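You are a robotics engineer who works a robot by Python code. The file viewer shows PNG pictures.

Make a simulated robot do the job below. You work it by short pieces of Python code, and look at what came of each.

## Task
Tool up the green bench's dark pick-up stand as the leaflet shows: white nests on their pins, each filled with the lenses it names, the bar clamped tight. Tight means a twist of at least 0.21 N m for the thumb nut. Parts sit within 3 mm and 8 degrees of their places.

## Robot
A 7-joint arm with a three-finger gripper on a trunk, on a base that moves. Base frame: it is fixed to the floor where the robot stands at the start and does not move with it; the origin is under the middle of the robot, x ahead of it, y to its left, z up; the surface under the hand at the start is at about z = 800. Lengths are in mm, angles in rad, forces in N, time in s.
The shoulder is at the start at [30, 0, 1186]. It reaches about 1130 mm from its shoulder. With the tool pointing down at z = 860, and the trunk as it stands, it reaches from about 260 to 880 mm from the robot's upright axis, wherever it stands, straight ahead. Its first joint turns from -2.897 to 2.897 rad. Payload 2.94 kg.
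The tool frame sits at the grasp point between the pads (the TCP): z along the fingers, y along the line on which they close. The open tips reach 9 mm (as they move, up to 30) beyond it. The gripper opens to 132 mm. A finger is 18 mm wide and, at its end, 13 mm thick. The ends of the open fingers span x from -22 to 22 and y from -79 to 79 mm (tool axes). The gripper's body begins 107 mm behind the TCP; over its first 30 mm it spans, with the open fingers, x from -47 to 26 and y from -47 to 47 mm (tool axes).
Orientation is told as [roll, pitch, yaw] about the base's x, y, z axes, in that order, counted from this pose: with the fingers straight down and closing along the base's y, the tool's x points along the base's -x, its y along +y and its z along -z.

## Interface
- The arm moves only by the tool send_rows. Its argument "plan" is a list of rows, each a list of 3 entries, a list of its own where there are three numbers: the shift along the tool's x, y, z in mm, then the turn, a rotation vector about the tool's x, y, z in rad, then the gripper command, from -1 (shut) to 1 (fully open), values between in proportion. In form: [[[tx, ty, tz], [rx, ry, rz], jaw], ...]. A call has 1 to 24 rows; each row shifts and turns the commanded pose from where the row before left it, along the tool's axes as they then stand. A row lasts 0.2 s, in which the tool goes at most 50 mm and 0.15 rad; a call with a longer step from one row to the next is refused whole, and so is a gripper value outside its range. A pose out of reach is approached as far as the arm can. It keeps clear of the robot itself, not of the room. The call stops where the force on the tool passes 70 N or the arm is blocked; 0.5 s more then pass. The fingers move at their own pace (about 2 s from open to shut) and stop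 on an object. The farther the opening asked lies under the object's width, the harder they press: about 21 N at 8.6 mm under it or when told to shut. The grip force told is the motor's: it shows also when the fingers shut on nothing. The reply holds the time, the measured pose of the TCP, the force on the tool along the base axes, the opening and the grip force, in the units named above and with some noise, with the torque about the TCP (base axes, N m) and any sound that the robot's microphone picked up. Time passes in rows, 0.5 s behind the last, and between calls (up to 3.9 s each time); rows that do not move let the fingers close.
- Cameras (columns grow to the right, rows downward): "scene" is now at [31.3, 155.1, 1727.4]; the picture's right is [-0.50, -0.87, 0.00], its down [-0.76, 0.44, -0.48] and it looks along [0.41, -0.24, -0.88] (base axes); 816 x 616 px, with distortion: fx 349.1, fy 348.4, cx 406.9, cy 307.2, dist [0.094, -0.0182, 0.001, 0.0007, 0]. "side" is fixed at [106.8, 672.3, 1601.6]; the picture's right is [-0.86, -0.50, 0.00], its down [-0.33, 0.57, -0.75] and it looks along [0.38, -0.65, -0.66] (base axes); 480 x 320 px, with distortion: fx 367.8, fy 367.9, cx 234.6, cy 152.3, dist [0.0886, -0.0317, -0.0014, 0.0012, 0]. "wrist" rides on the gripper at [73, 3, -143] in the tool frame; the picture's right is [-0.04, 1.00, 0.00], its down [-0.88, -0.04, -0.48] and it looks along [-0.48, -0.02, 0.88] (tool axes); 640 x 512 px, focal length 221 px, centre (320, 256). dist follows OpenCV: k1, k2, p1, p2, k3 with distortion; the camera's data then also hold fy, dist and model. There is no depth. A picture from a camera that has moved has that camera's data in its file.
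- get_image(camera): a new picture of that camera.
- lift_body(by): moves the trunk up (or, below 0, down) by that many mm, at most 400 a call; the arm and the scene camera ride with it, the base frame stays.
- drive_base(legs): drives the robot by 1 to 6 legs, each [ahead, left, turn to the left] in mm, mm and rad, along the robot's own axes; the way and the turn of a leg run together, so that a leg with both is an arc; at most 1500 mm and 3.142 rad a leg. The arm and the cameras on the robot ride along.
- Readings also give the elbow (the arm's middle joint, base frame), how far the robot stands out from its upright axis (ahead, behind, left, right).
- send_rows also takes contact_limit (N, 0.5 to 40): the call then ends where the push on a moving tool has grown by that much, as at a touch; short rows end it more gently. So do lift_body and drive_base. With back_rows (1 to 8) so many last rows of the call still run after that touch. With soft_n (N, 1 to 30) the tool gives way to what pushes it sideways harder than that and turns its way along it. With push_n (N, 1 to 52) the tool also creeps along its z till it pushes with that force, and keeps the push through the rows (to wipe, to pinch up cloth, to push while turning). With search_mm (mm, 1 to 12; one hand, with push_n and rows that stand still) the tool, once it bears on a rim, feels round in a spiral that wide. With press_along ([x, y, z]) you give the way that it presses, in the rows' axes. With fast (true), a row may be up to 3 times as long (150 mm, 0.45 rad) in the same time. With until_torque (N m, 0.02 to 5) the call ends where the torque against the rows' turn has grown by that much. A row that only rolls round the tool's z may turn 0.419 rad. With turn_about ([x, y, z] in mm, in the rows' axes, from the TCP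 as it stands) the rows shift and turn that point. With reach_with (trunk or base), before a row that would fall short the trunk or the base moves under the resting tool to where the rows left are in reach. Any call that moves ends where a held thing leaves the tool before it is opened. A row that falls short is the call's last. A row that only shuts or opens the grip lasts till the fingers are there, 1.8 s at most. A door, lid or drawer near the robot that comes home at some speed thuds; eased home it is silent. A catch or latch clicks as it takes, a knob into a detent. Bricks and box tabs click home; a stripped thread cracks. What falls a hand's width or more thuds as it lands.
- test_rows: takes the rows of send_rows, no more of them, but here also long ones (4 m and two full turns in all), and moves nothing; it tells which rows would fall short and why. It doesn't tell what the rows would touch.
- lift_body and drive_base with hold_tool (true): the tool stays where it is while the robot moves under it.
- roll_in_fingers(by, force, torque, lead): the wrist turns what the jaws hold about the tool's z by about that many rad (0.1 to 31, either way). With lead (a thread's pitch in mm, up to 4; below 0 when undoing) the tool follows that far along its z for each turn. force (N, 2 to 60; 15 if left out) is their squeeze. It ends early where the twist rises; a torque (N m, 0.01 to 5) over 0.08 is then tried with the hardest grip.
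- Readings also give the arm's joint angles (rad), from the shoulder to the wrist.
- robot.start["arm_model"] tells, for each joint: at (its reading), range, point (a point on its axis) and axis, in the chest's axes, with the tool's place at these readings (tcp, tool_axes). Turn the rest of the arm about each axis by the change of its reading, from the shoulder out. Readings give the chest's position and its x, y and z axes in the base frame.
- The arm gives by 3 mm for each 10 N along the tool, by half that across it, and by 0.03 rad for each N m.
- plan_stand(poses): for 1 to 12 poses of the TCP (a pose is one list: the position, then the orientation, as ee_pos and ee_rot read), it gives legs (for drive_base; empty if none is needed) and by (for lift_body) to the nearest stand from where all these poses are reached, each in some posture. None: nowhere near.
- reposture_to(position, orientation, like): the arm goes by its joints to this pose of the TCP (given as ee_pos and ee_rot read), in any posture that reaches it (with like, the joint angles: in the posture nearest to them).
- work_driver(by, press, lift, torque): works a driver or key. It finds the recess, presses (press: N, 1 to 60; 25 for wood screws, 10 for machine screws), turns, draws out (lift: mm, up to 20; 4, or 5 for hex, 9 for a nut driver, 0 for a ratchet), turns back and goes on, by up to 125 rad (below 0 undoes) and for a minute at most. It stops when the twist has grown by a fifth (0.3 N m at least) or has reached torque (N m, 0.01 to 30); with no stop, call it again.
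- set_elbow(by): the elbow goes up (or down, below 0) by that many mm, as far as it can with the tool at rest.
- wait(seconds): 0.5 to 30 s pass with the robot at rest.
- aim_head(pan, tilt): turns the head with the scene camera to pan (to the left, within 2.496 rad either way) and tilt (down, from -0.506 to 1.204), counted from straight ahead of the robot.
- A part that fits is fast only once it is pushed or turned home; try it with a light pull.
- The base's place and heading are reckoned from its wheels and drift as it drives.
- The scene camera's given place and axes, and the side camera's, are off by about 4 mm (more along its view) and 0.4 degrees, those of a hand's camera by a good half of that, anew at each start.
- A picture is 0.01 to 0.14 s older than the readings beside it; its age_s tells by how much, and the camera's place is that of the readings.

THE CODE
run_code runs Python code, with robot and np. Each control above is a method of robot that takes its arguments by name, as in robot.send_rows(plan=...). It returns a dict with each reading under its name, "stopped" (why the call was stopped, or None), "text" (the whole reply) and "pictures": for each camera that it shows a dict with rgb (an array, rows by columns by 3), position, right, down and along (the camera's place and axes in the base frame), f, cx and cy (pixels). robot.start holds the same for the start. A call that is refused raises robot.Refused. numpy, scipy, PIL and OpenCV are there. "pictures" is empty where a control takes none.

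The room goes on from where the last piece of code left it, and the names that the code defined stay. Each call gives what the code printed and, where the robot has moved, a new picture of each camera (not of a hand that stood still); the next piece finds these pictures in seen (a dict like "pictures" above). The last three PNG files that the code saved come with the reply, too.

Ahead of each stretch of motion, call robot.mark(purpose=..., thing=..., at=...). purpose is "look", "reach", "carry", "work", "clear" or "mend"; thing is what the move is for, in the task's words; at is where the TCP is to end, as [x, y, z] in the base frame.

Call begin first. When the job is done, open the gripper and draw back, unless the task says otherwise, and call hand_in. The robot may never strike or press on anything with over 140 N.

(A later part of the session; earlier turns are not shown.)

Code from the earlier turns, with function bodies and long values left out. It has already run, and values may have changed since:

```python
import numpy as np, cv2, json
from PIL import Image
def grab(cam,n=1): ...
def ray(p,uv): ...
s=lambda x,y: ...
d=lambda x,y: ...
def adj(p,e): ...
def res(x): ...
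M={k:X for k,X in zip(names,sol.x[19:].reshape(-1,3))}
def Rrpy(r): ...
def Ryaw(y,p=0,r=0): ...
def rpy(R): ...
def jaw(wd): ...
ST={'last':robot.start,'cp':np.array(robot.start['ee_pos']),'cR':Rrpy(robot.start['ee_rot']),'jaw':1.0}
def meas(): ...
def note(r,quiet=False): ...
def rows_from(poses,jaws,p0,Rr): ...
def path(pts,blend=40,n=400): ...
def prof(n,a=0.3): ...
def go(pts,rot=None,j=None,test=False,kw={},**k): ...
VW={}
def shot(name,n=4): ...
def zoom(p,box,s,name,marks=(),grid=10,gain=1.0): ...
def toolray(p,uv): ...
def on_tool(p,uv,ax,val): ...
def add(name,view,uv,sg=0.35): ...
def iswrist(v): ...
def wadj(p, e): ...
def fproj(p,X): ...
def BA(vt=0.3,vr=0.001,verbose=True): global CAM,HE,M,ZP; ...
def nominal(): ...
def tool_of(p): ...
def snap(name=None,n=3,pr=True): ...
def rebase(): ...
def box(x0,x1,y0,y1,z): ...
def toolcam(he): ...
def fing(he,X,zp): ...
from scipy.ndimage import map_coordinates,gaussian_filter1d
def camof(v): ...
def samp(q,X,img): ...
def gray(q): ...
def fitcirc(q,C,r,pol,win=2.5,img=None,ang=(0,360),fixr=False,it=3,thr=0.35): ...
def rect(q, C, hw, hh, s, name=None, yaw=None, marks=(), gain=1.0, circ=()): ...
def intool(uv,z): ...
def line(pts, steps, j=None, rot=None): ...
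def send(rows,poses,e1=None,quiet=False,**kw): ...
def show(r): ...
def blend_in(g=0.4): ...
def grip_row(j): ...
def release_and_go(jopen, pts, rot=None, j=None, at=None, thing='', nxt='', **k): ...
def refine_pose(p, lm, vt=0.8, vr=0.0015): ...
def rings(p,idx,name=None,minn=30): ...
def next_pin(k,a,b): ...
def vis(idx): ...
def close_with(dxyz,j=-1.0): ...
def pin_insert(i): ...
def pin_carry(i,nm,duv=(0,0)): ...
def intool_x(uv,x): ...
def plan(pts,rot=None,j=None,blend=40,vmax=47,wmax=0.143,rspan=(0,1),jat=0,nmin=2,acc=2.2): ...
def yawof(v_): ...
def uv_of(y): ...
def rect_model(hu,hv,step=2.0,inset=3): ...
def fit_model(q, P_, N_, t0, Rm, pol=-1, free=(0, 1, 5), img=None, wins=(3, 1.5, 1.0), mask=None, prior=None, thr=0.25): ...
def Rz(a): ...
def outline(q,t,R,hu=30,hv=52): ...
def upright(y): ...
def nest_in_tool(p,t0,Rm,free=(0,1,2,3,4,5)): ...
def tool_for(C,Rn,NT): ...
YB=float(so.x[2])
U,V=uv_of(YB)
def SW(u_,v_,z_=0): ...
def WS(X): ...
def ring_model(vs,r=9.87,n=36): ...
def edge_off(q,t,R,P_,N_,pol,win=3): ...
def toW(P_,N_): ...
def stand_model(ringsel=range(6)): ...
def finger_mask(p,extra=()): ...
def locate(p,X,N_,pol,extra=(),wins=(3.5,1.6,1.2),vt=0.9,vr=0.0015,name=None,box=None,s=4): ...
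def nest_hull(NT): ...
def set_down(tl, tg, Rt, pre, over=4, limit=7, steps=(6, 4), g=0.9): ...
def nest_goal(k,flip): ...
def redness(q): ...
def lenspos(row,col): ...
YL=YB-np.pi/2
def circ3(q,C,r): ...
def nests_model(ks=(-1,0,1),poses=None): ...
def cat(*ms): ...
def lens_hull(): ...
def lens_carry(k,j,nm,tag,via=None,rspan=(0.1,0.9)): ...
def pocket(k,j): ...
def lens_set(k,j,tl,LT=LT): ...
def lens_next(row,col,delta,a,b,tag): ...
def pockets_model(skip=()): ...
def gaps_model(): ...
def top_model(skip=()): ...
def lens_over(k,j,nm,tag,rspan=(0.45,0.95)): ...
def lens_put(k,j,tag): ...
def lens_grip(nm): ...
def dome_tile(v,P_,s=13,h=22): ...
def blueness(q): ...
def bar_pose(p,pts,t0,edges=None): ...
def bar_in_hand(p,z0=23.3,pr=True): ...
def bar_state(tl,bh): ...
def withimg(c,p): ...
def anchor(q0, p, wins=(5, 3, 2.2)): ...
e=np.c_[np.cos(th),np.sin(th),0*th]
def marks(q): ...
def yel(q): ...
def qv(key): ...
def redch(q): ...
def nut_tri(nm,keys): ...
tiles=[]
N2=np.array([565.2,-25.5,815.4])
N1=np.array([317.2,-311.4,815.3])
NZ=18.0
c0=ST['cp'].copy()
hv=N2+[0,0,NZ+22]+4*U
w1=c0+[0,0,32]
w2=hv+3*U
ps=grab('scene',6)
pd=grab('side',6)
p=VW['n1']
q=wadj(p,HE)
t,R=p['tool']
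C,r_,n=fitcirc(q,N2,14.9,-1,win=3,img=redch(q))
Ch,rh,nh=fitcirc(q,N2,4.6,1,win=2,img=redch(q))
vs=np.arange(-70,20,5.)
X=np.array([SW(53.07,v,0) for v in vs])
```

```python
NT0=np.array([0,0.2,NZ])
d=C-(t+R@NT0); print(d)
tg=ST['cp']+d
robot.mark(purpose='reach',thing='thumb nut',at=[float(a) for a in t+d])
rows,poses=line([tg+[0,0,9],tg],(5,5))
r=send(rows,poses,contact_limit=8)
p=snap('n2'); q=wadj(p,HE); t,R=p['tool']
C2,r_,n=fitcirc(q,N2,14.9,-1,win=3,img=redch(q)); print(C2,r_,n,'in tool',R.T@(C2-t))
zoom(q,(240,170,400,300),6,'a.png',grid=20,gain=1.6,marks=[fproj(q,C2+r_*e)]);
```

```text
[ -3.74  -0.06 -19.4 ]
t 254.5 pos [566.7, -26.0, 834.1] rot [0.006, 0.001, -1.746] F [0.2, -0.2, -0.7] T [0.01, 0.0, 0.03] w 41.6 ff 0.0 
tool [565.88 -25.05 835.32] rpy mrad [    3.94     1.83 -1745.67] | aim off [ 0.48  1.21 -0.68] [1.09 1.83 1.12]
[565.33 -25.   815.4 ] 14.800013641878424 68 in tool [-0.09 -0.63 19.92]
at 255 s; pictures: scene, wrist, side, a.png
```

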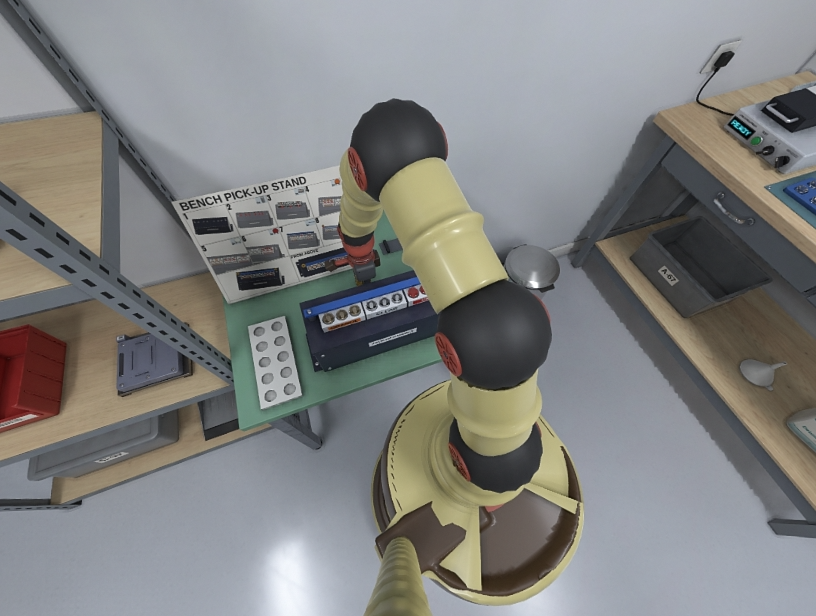

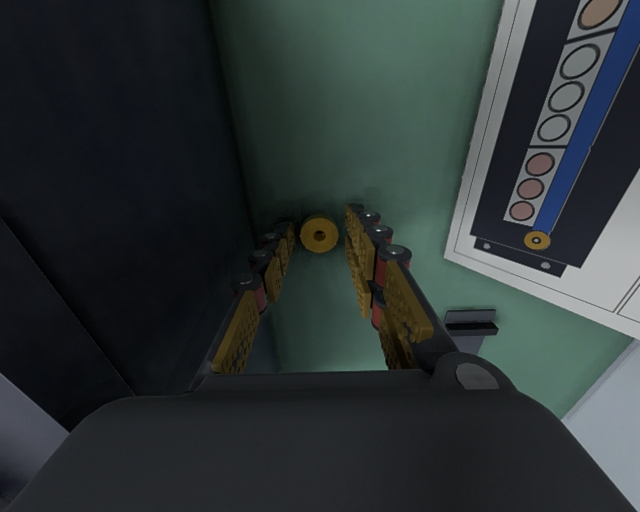

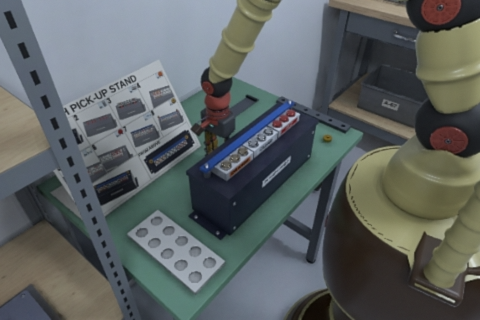

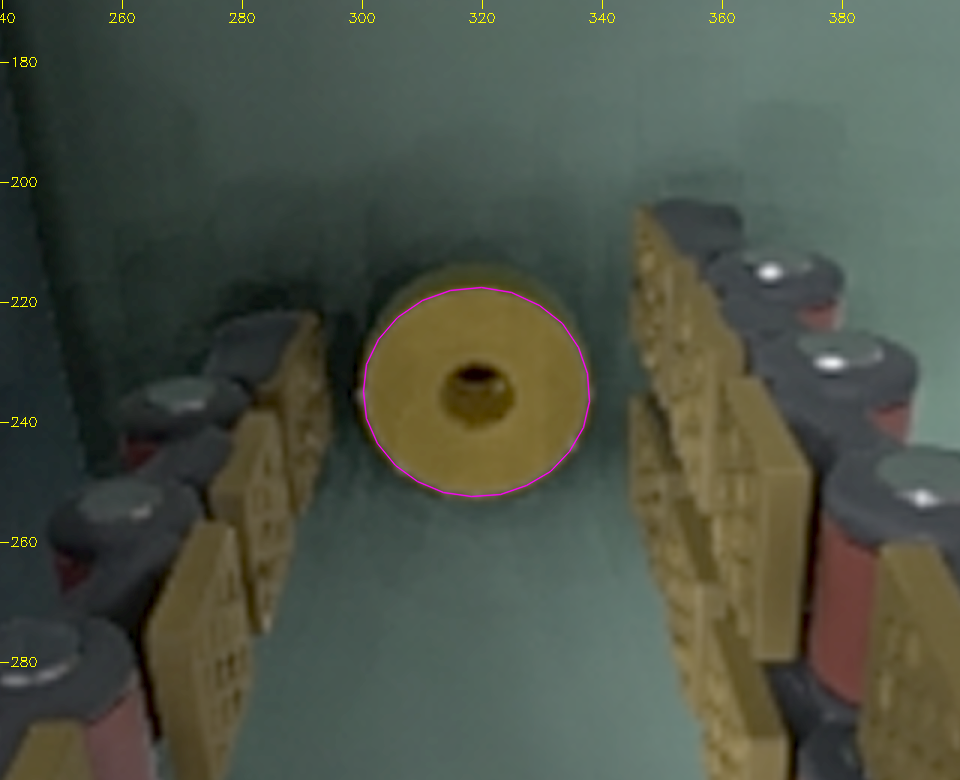

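```python
r=close_with(-0.6*U+np.array([0,0,-1.2]),-1)
p=snap('n3'); q=wadj(p,HE); t,R=p['tool']
def nut_in_hand(p,z0=18.6,name=None):
    tc=dict(toolcam(HE)); img=p['flt'][...,0]
    C,r_,n=fitcirc(tc,[0,0,z0],14.8,-1,win=2.0,img=img)
    Ch,rh,nh=fitcirc(tc,C,4.4,1,win=1.5,img=img)
    print('nut in hand',C,round(r_,2),n,'hole',Ch,round(rh,2),nh)
    if name: zoom(p,(280,200,360,270),12,name,grid=20,gain=1.6,marks=[fproj(tc,C+r_*e),fproj(tc,Ch+rh*e)])
    return C,Ch
zn=(R.T@(N2-t))[2]; print(zn)
nut_in_hand(p,zn,'a.png');
```

```text
t 255.4 pos [564.3, -26.2, 834.1] rot [0.004, 0.0, -1.746] F [-0.2, -0.2, 1.3] T [-0.02, -0.04, -0.02] w 27.4 ff 15.9 
tool [564.   -25.82 834.43] rpy mrad [    2.27    -1.02 -1745.36] | aim off [-0.81  0.34 -0.37] [-0.57 -1.02  1.42]
19.030120099848787
nut in hand [-0.05 -0.42 19.03] 14.73 54 hole [-0.15 -0.22 19.03] 4.7 59
at 255 s; pictures: scene, wrist, side, a.png
```

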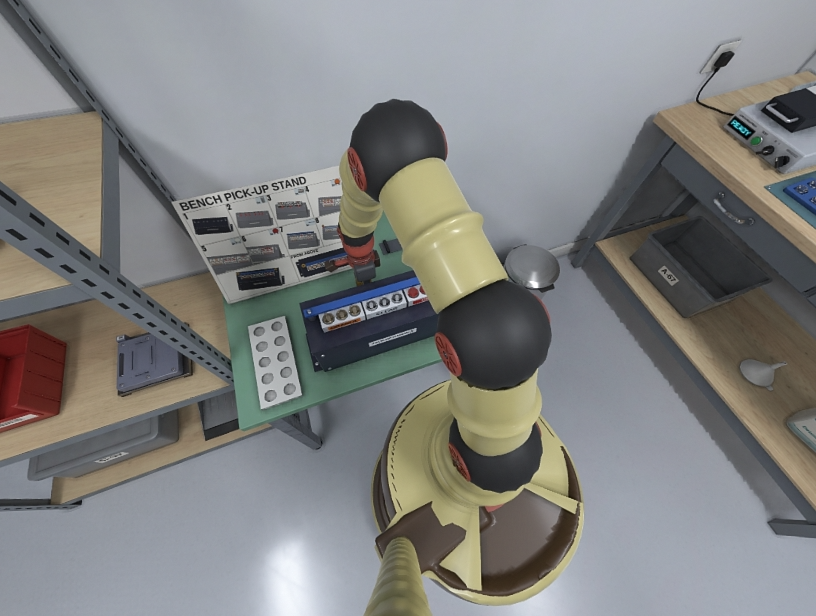

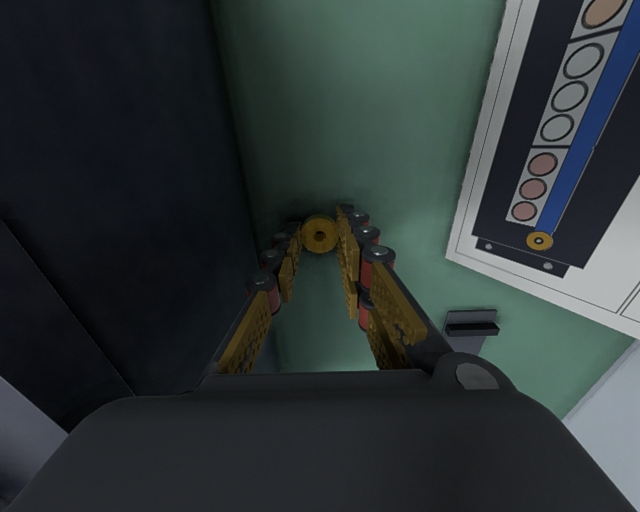

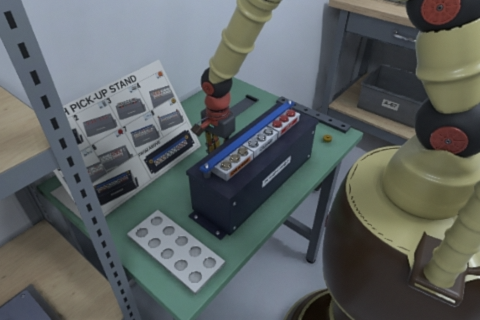

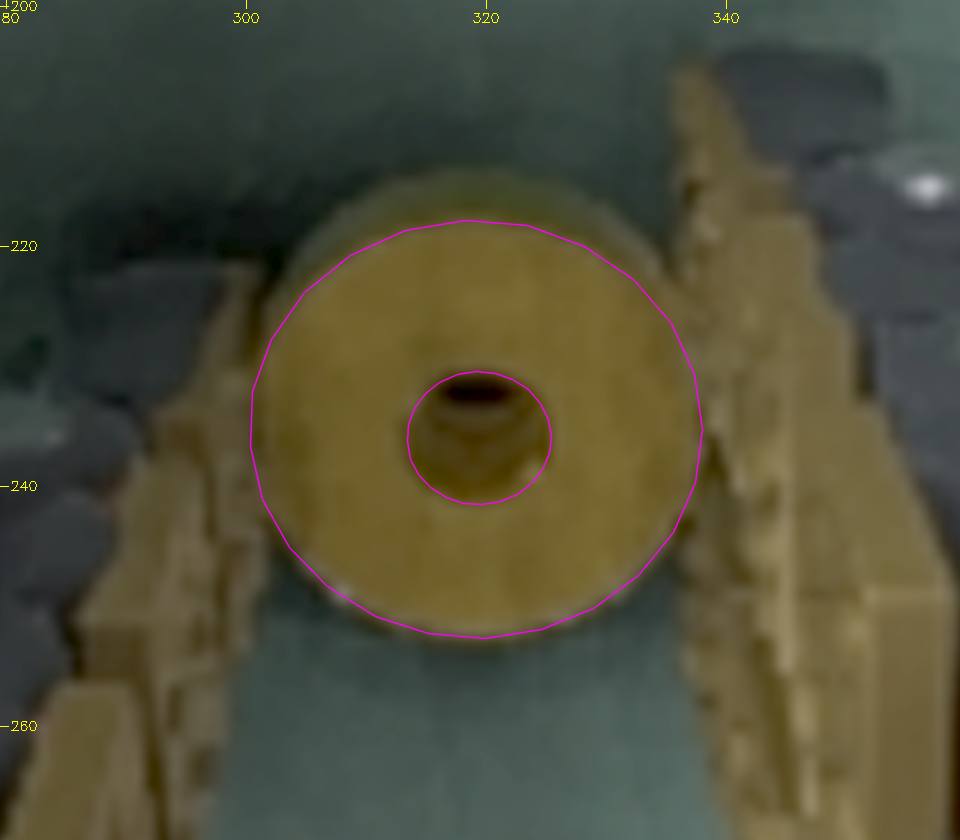

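```python
print([l for l in ST['last']['text'].split('\n') if 'joint' in l])
NTn=np.array([-0.1,-0.3,19.0]); NH=15.5
Rt=Ryaw(YB)
hov=SW(0,178,40+9+NH)-Rt@NTn; print(hov)
robot.mark(purpose='carry',thing='thumb nut',at=[float(a) for a in hov-[0,0,9]])
c0=ST['cp'].copy(); w1=c0+6*U; w1[2]=1040; w2=hov+14*U-20*V; w2[2]=1052
r=go([w1,w2,hov],upright(YB),blend=45,rspan=(0.14,0.99),acc=2.4)
print([l for l in ST['last']['text'].split('\n') if 'joint' in l])
p=snap('n4')
nut_in_hand(p,19.0,'b.png')
Image.fromarray(cv2.resize(p['rgb'],None,fx=2,fy=2,interpolation=cv2.INTER_CUBIC)).save('a.png')
```

```text
['joint angles: [0.051, 0.394, 0.716, 1.56, 0.002, 0.464, 1.695]', "joints allow a turn about the tool's z of: [1.222, -4.712]"]
[ 486.88  150.39 1033.25]
t 258.9 pos [486.4, 150.9, 1031.3] rot [-0.001, -0.002, -0.175] F [0.3, 1.0, -1.1] T [0.01, -0.01, -0.02] w 27.4 ff 21.2 
['joint angles: [-0.316, 0.003, 0.59, 1.787, 0.0, 0.756, 0.492]', "joints allow a turn about the tool's z of: [2.443, -3.491]"]
tool [ 487.74  150.75 1031.49] rpy mrad [  -0.3    -0.51 -176.  ] | aim off [ 0.86  0.36 -1.75] [-0.3   2.33 -0.01]
nut in hand [-0.1 -0.5 19. ] 14.66 43 hole [-0.06 -0.04 19.  ] 4.55 39
at 259 s; pictures: scene, wrist, side, b.png, a.png
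```

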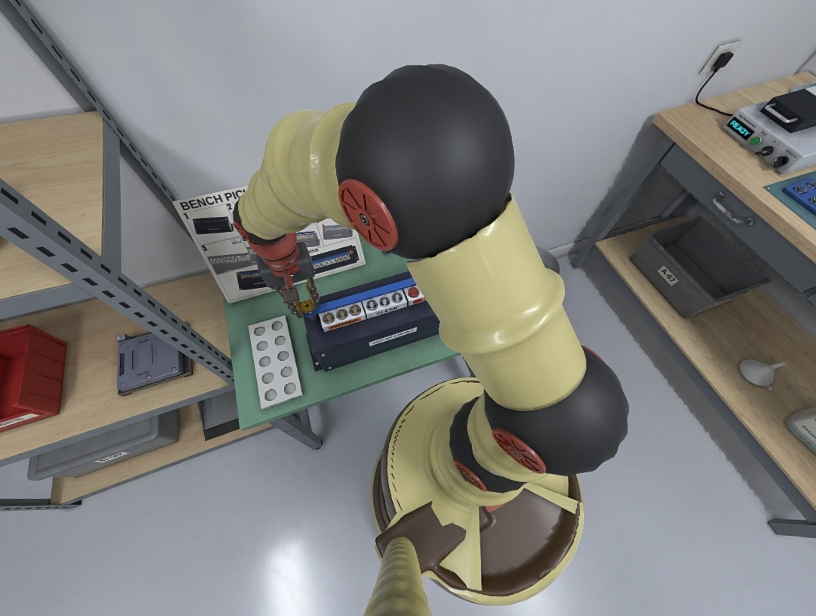

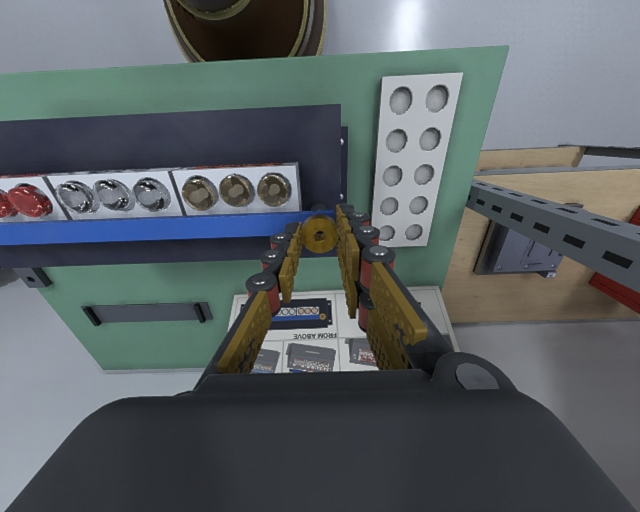

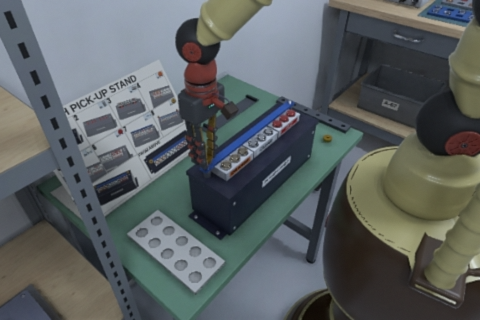

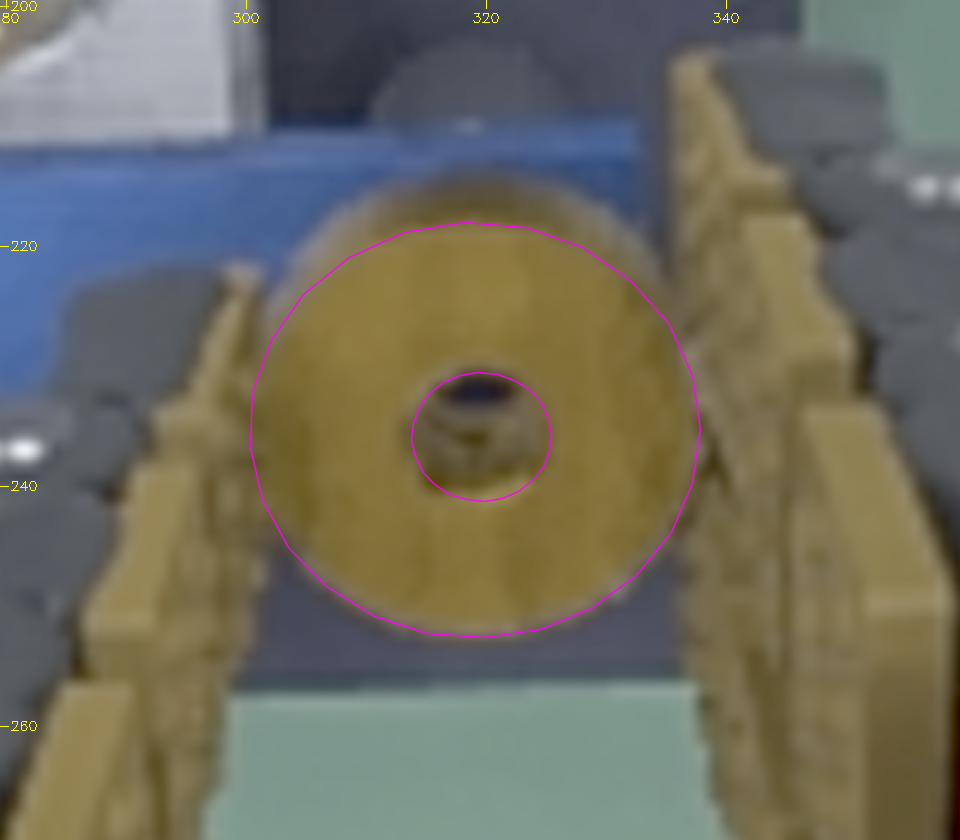

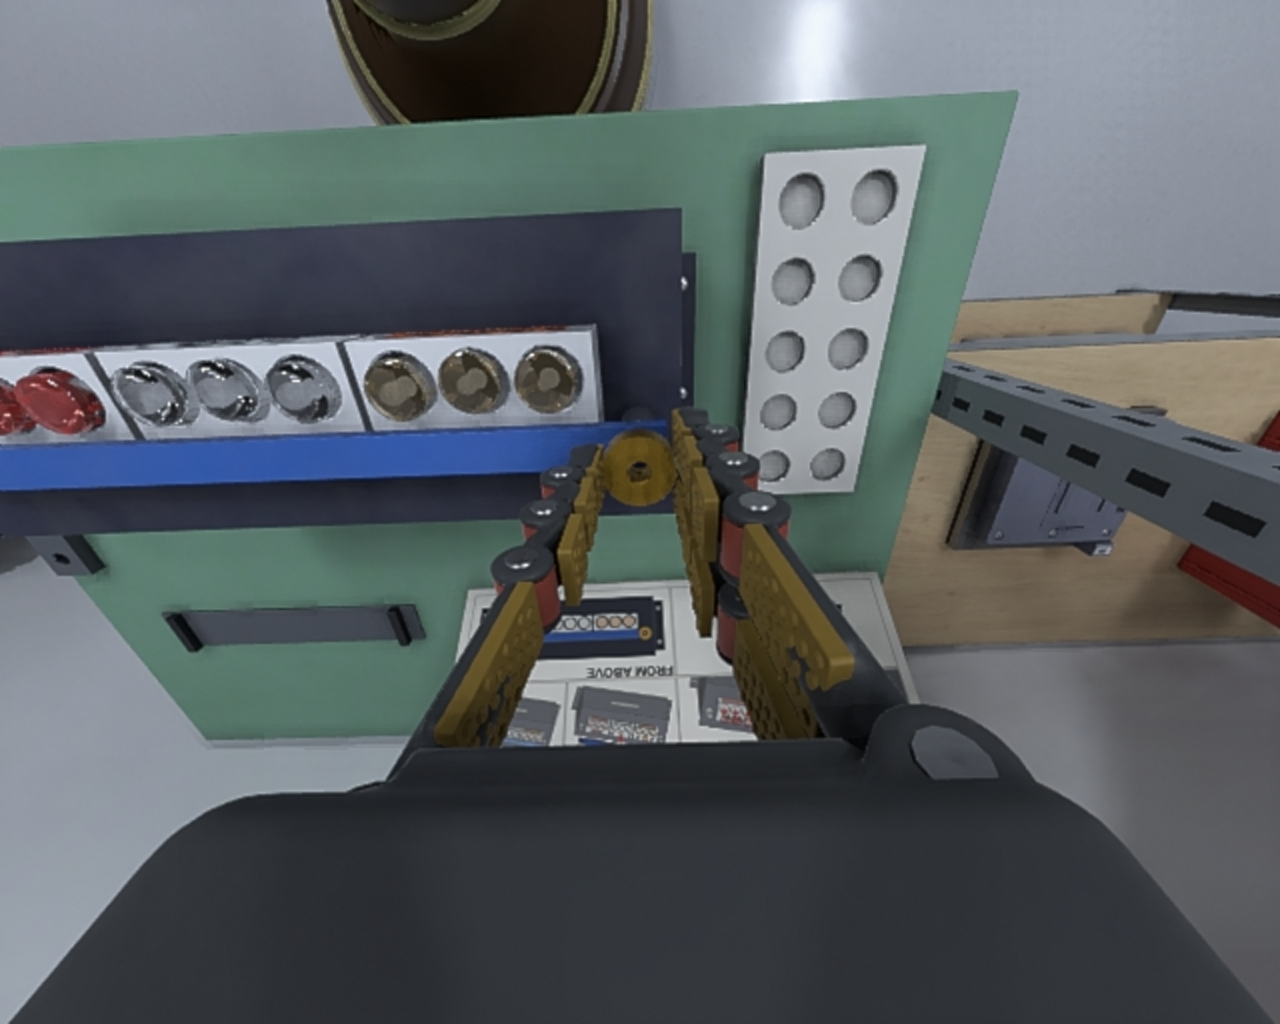

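```python
def nohide(model):
    X,N_,pol=model; S_=np.array([WS(x) for x in X]); keep=~((S_[:,2]>10)&(S_[:,0]>-12))
    return X[keep],N_[keep],pol[keep]
nuthull=fproj(toolcam(HE),np.vstack([NTn+15.5*e,NTn+15.5*e+[0,0,11]]))
p=VW['n4']
q,tl=locate(p,*nohide(top_model()),extra=[nuthull],wins=(2.5,1.6,1.2),name='a.png',box=(0,80,400,290),s=3); CAM['n4']=q
print('nut bottom in stand coords',WS(tl[0]+tl[1]@(NTn+[0,0,NH]))-[0,178,0])
def bar_edges(q,vs,z=32):
    img=blueness(q); out=[]
    for sgn in (-1,1):
        ss=np.arange(-3,3.01,0.05); X=SW(0,0,z)+vs[:,None,None]*V+(sgn*(10+ss))[None,:,None]*U
        I=samp(q,X,img); g=-gaussian_filter1d(I,5,axis=1,order=1,mode='nearest'); out.append(sgn*(10+ss[g.argmax(1)]))
    return np.array(out)
print(bar_edges(q,np.arange(-60,140,20.)))
ms=[fproj(q,SW(0,178,0)+9*e),fproj(q,SW(0,178,24)+9*e),fproj(q,SW(0,178,40)+4*e),fproj(q,np.array([SW(a,b,32) for a,b in ((-10,190),(10,190),(10,100),(-10,100))]))]
zoom(q,(280,190,360,260),12,'b.png',grid=20,gain=1.6,marks=ms);
```

```text
located: n 300 of 324 med 0.14 cam corr [-0.72 -0.21 -0.58] [ 1.23 -0.63  0.08] tool [ 487.11  150.72 1030.93] [   1.03   -0.91 -175.93] minus aim [ 0.24  0.33 -2.31]
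nut bottom in stand coords [ 0.21  0.4  46.69]
[[-11.55 -10.75 -10.2  -10.3  -10.75 -11.05 -10.   -10.25 -10.7  -11.1 ]
 [ 10.4   10.25  10.4   10.6   10.65  10.65  10.6   10.9   10.9   10.75]]
at 259 s; pictures: a.png, b.png
```

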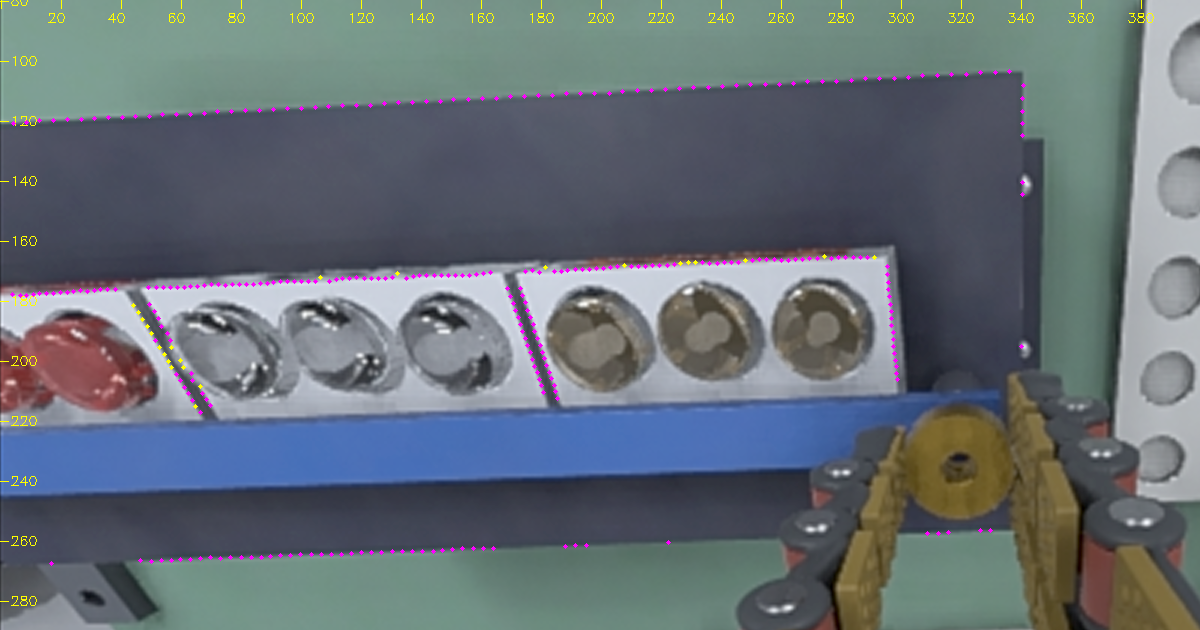

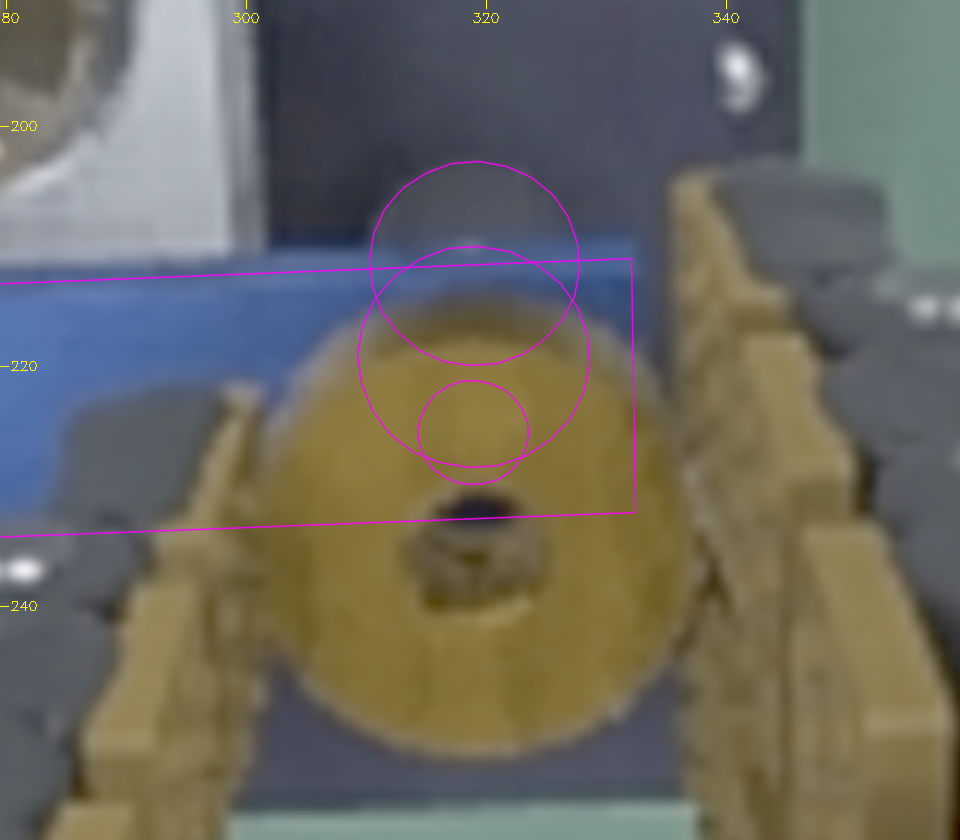

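```python
tg=SW(0,178,35+NH)-tl[1]@NTn
robot.mark(purpose='carry',thing='thumb nut',at=[float(a) for a in tg+[0,0,4]])
ST['cp']=0.9*tl[0]+0.1*ST['cp']
rows,poses=line([tg+[0,0,8],tg],(4,1.6))
r=send(rows,poses,contact_limit=4)
print(r['stopped'])
p=snap('n5')
q,tl=locate(p,*nohide(top_model()),extra=[nuthull],wins=(2.5,1.6,1.2)); CAM['n5']=q
print('nut bottom in stand coords',WS(tl[0]+tl[1]@(NTn+[0,0,NH]))-[0,178,0])
nut_in_hand(p,19.0,'b.png');
```

```text
t 260.7 pos [486.0, 150.6, 1021.8] rot [-0.001, -0.002, -0.177] F [0.8, -3.4, -0.2] T [0.04, -0.02, 0.01] w 27.4 ff 20.9 STOP
   > stopped in row 6: the force on the tool changed by as much as was asked; the commanded pose now lies on the row's line, as far along as the tool got
stopped in row 6: the force on the tool changed by as much as was asked; the commanded pose now lies on the row's line, as far along as the tool got
tool [ 487.64  150.65 1023.09] rpy mrad [   0.61   -0.75 -177.72] | aim off [0.79 0.28 1.29] [ 0.61  2.1  -1.73]
located: n 300 of 321 med 0.15 cam corr [-0.83 -0.53 -1.19] [0.96 0.6  1.05] tool [ 486.75  150.33 1021.84] [   1.45    0.02 -176.68] minus aim [-0.11 -0.05  0.04]
nut bottom in stand coords [-0.12 -0.03 37.59]
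nut in hand [-0.18 -0.53 19.  ] 14.64 46 hole [ 0.07  0.04 19.  ] 4.38 56
at 261 s; pictures: scene, wrist, side, b.png
```

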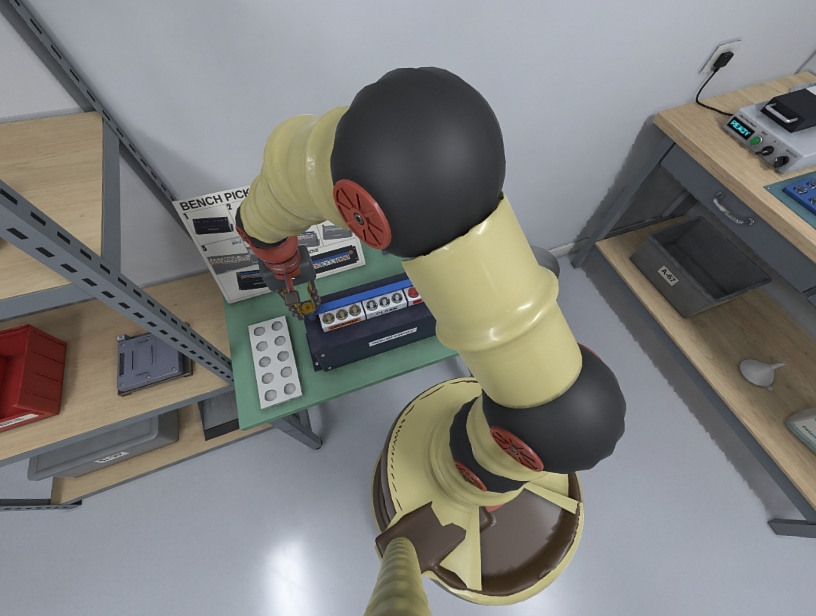

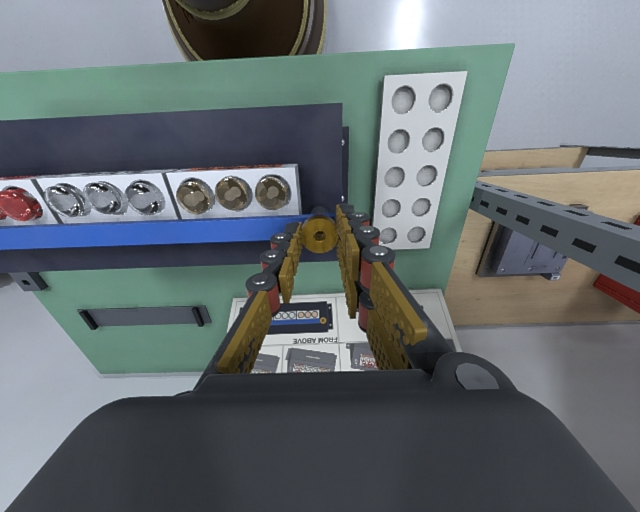

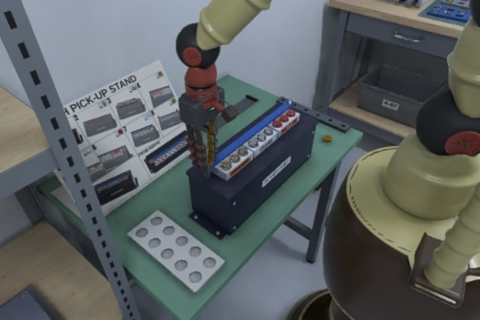

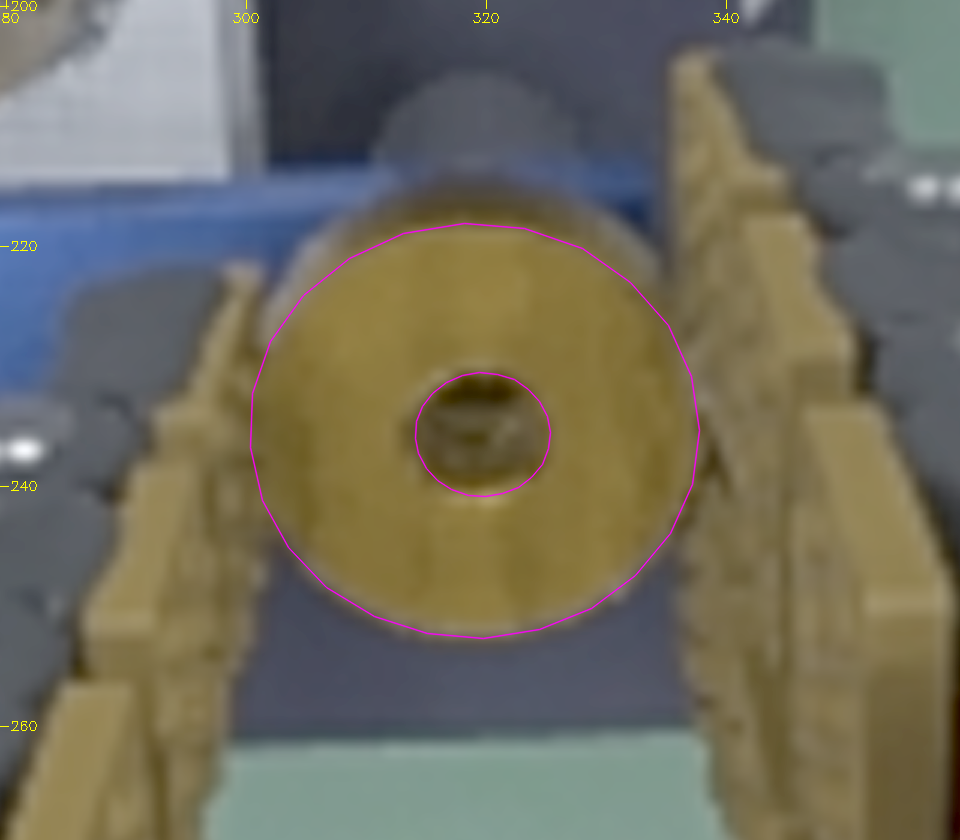

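```python
robot.mark(purpose='work',thing='thumb nut',at=[float(a) for a in ST['cp']-[0,0,1]])
dl=ST['cR'].T@np.array([0.1,-0.5,0])
rows=[[[float(dl[0]),float(dl[1]),0],[0,0,0],-1],[[0,0,0],[0,0,0],-1]]+[[[0,0,0],[0,0,a],-1] for a in (0.2,0.36,0.4,0.4,0.4,0.34,0.15)]
r=note(robot.send_rows(plan=rows,push_n=4,until_torque=0.15))
print(r['text'])
def resync():
    m,Rm=meas(); ST['cp']=m; ST['cR']=Rm; ST['yaw']=rpy(Rm)[2]
resync()
p=snap('n6')
q,tl=locate(p,*nohide(top_model()),extra=[nuthull],wins=(2.5,1.6,1.2)); CAM['n6']=q
print('nut bottom in stand coords',WS(tl[0]+tl[1]@(NTn+[0,0,NH]))-[0,178,0])
nut_in_hand(p,19.0,'b.png');
```

```text
t 263.2 pos [486.1, 150.6, 1021.3] rot [0.002, 0.0, -2.422] F [1.2, -2.8, 3.3] T [-0.06, 0.01, 0.01] w 27.4 ff 20.7 
time: 263.2
ee_pos: [486.1, 150.6, 1021.3]
ee_rot: [0.002, 0.0, -2.422]
force: [1.2, -2.8, 3.3]
wrist_torque: [-0.06, 0.01, 0.01]
width: 27.4
finger_force: 20.7
joint angles: [-0.319, 0.016, 0.597, 1.787, -0.005, 0.737, 2.745]
elbow: [188.3, 52.4, 1567.7]
joints allow a turn about the tool's z of: [0.175, -5.76]
trunk travel left (down, up): [-250.0, 290.0]
robot x, y, heading: [1.3, -0.9, 0.001]
stands out: [568.0, 270.0, 274.0, 270.0]
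chest position: [3.9, 1.5, 1186.1]
chest axes: [[1.0, 0.0, -0.0034], [0.0, 1.0, -0.0013], [0.0034, 0.0013, 1.0]]
head pan, tilt: [-0.522, 1.07]
tool [ 484.83  151.15 1020.92] rpy mrad [    2.48    -1.17 -2421.78] | aim off [-1.27  0.55 -0.38] [ 0.48 -1.17  0.22]
located: n 56 of 56 med 0.08 cam corr [ 2.86 -1.46  0.23] [-0.66  0.48 -0.39] tool [ 487.6   149.61 1021.21] [    2.66    -1.96 -2422.17] minus aim [ 1.5  -0.99 -0.09]
nut bottom in stand coords [ 0.48 -0.34 36.96]
nut in hand [-0.15 -0.42 19.  ] 14.7 70 hole [-0.17 -0.43 19.  ] 4.69 72
at 263 s; pictures: scene, wrist, side, b.png
```

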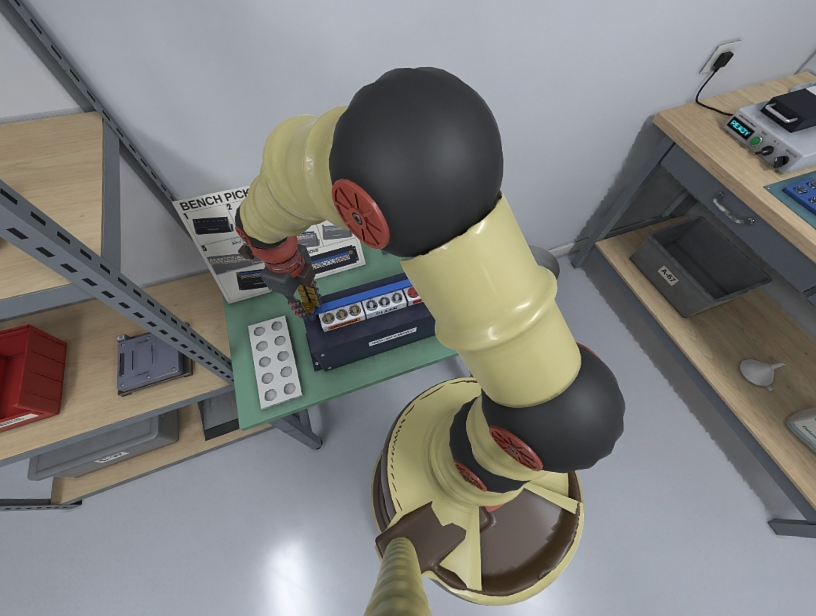

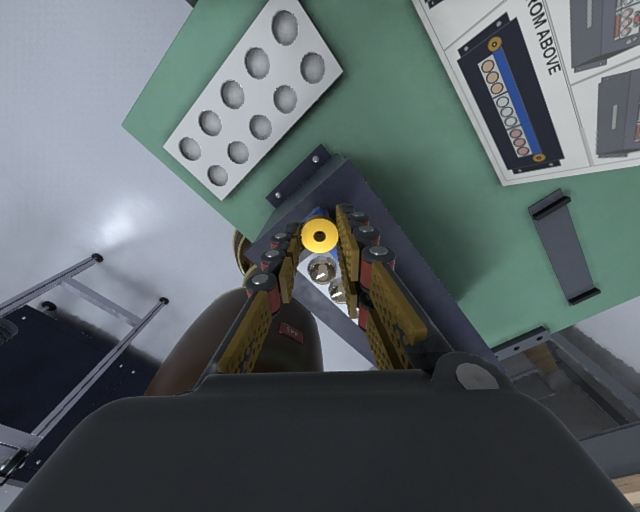

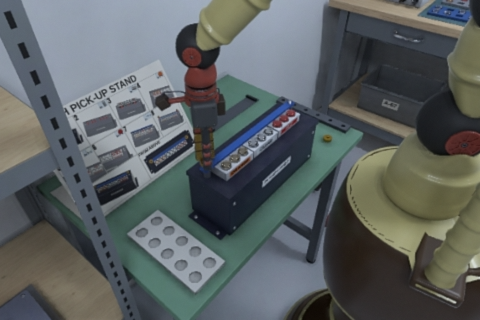

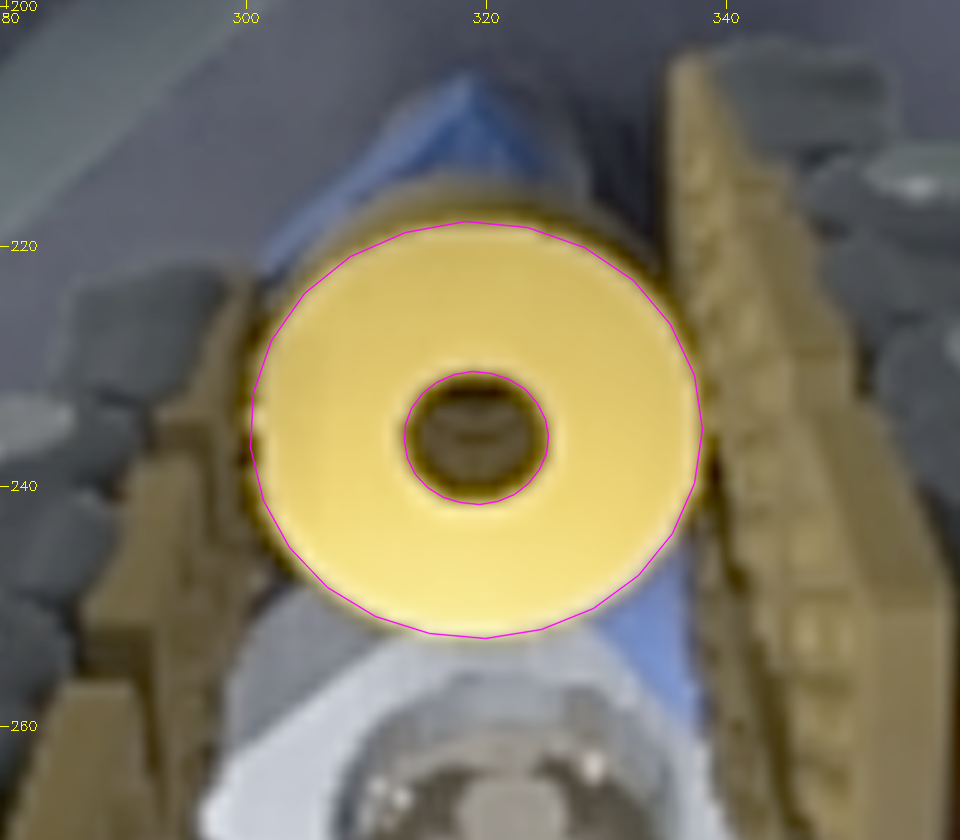

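```python
robot.mark(purpose='work',thing='thumb nut',at=[float(a) for a in ST['cp']-[0,0,5]])
r=note(robot.roll_in_fingers(by=31,force=15,torque=0.35,lead=1.25),True)
print(r['text'])
resync(); ST['jaw']=jaw(r['width'])
p=snap('n7')
q,tl=locate(p,*nohide(top_model()),extra=[nuthull],wins=(3.5,1.6,1.2)); CAM['n7']=q
print('tool in stand coords',WS(tl[0])-[0,178,0])
nut_in_hand(p,19.0,'b.png');
pd=grab('side',6); Image.fromarray(zoom(pd,(180,130,240,190),14,None,grid=10)).save('c.png')
```

```text
time: 329.5
ee_pos: [485.6, 150.0, 1015.6]
ee_rot: [0.006, -0.007, -2.26]
force: [-0.4, 0.8, -0.7]
mean force: [0.09, -0.25, -0.31]
wrist_torque: [-0.01, 0.0, 0.01]
width: 42.5
finger_force: 0.2
joint angles: [-0.319, 0.03, 0.588, 1.796, -0.009, 0.726, 2.587]
elbow: [192.1, 53.6, 1567.2]
trunk travel left (down, up): [-250.0, 290.0]
robot x, y, heading: [1.3, -0.9, 0.001]
stands out: [559.0, 270.0, 276.0, 270.0]
chest position: [4.6, 2.2, 1185.9]
chest axes: [[1.0, 0.0, -0.0037], [0.0, 1.0, -0.0019], [0.0037, 0.0019, 1.0]]
head pan, tilt: [-0.522, 1.07]
fingers rolled: 18.675
strokes: 7
tool [ 485.91  150.85 1014.9 ] rpy mrad [    5.23    -4.98 -2259.38] | aim off [ 0.31  0.85 -0.7 ] [-0.77  2.02  0.62]
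located: n 99 of 99 med 0.08 cam corr [ 2.59 -1.23  0.1 ] [0.   8.25 1.04] tool [ 487.41  149.57 1015.39] [   -1.15   -10.22 -2258.29] minus aim [ 1.81 -0.43 -0.21]
tool in stand coords [ 0.57 -0.41 65.64]
nut in hand [-0.26 -0.37 19.  ] 14.86 71 hole [-0.2  -0.42 19.  ] 4.73 72
at 330 s; pictures: scene, wrist, side, b.png, c.png
```

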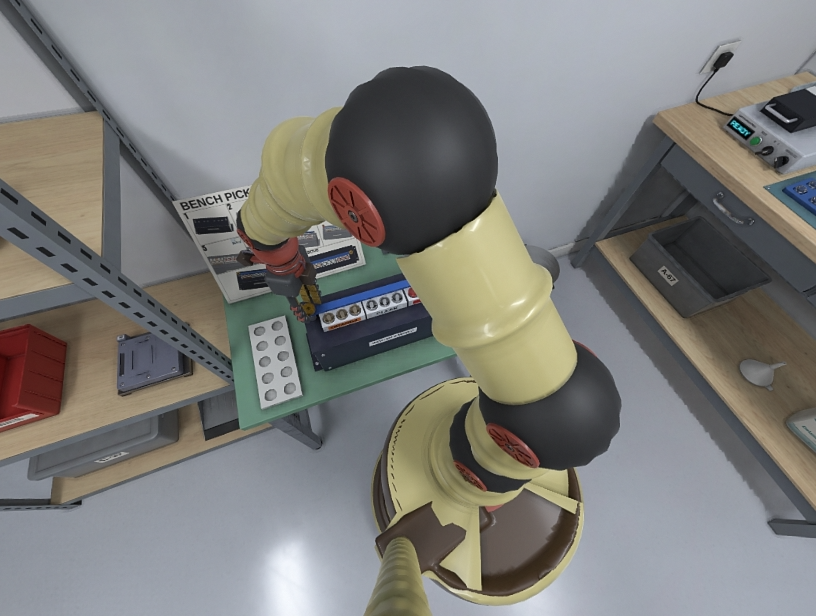

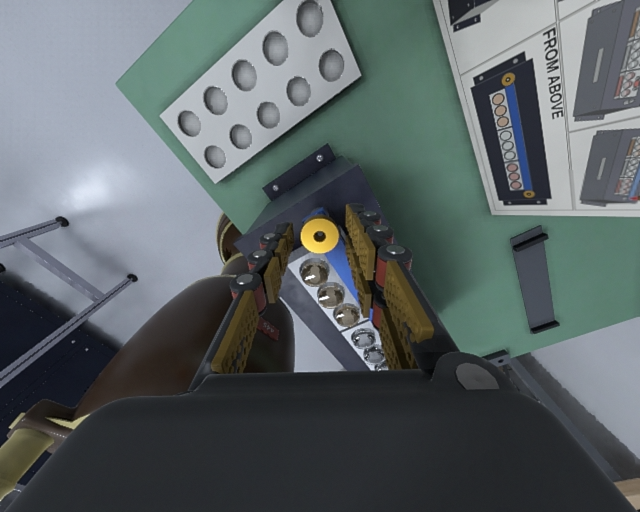

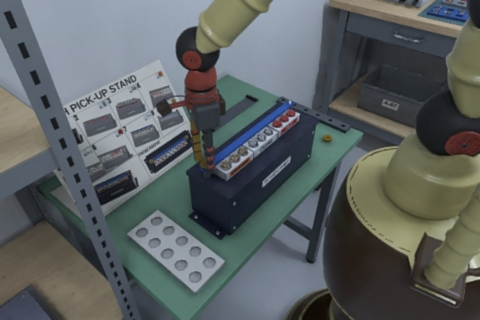

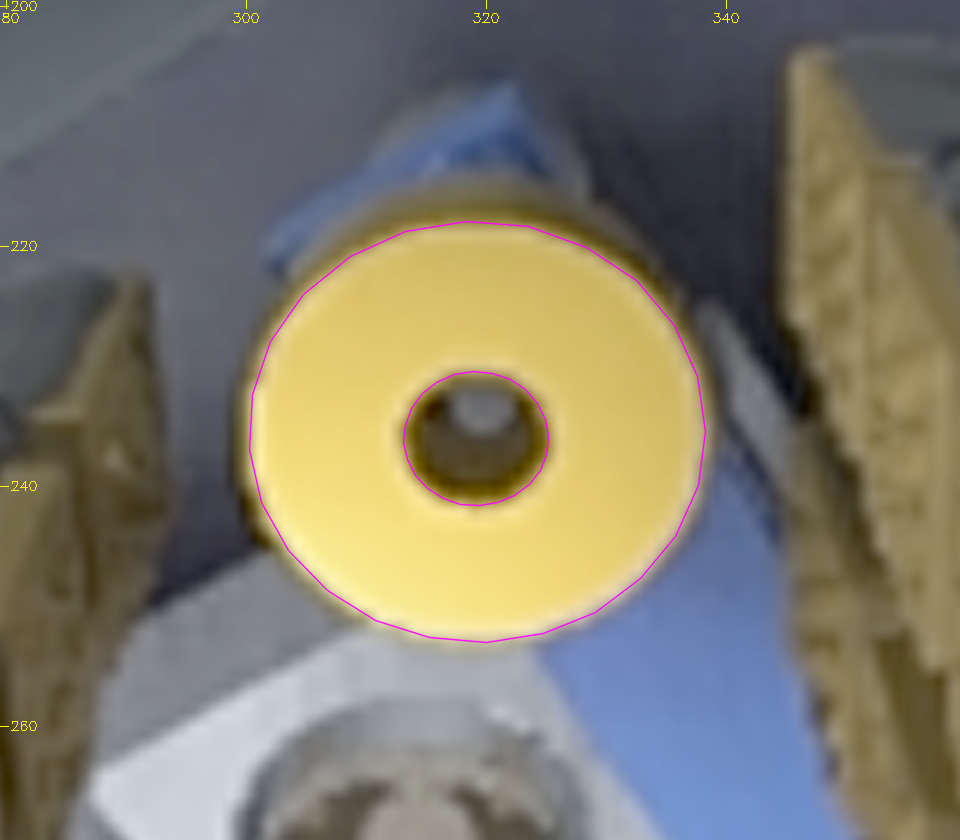

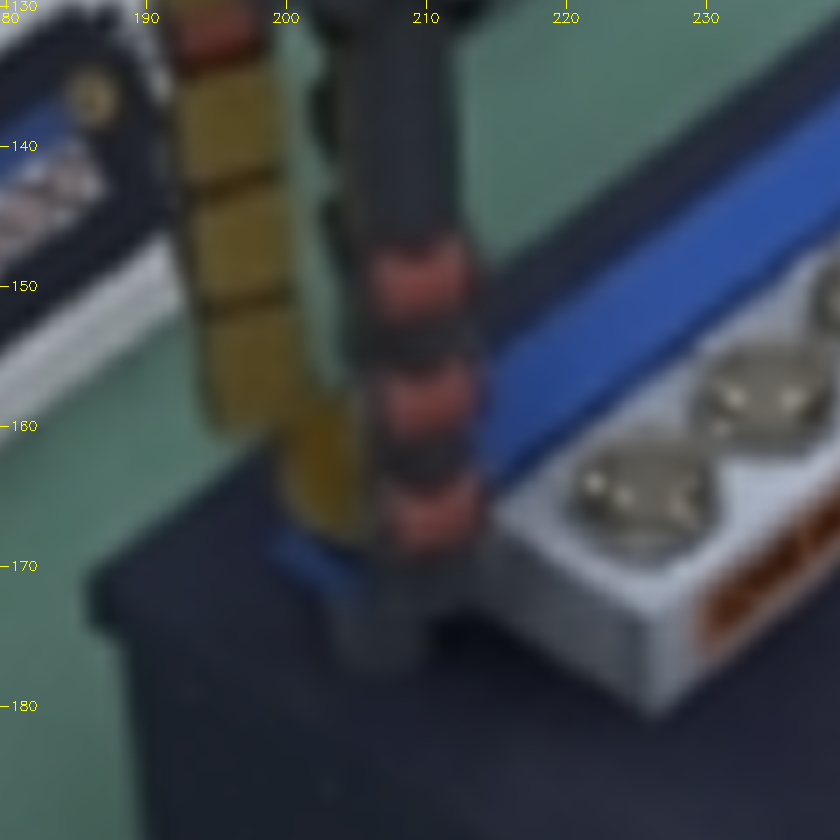

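```python
print({k:v for k,v in r.items() if k not in('text','pictures')})
for key in ('n5','n6','n7'):
    p=VW[key]; tc=dict(toolcam(HE)); img=p['flt'][...,0]
    C,r_,n=fitcirc(tc,[0,0,19],14.8,-1,win=2.0,img=img); print(key,C,r_,n)
q=CAM['n7']; C,r_,n=fitcirc(q,SW(0,178,46.6),14.8,-1,win=2,img=redch(q)); print(WS(C),r_)
```

```text
{'stopped': None, 'time': 329.5, 'ee_pos': [485.6, 150.0, 1015.6], 'ee_rot': [0.006, -0.007, -2.26], 'force': [-0.4, 0.8, -0.7], 'mean force': [0.09, -0.25, -0.31], 'wrist_torque': [-0.01, 0.0, 0.01], 'width': 42.5, 'finger_force': 0.2, 'joint angles': [-0.319, 0.03, 0.588, 1.796, -0.009, 0.726, 2.587], 'elbow': [192.1, 53.6, 1567.2], 'trunk travel left (down, up)': [-250.0, 290.0], 'robot x, y, heading': [1.3, -0.9, 0.001], 'stands out': [559.0, 270.0, 276.0, 270.0], 'chest position': [4.6, 2.2, 1185.9], 'chest axes': [[1.0, 0.0, -0.0037], [0.0, 1.0, -0.0019], [0.0037, 0.0019, 1.0]], 'head pan, tilt': [-0.522, 1.07], 'fingers rolled': 18.675, 'strokes': 7}
n5 [-0.17 -0.55 19.  ] 14.63478521708694 46
n6 [-0.13 -0.43 19.  ] 14.698141883245194 70
n7 [-0.26 -0.37 19.  ] 14.860711999618138 71
[ -0.02 177.35  46.6 ] 14.898834808083569
at 330 s; pictures: none, as the robot has not moved
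```

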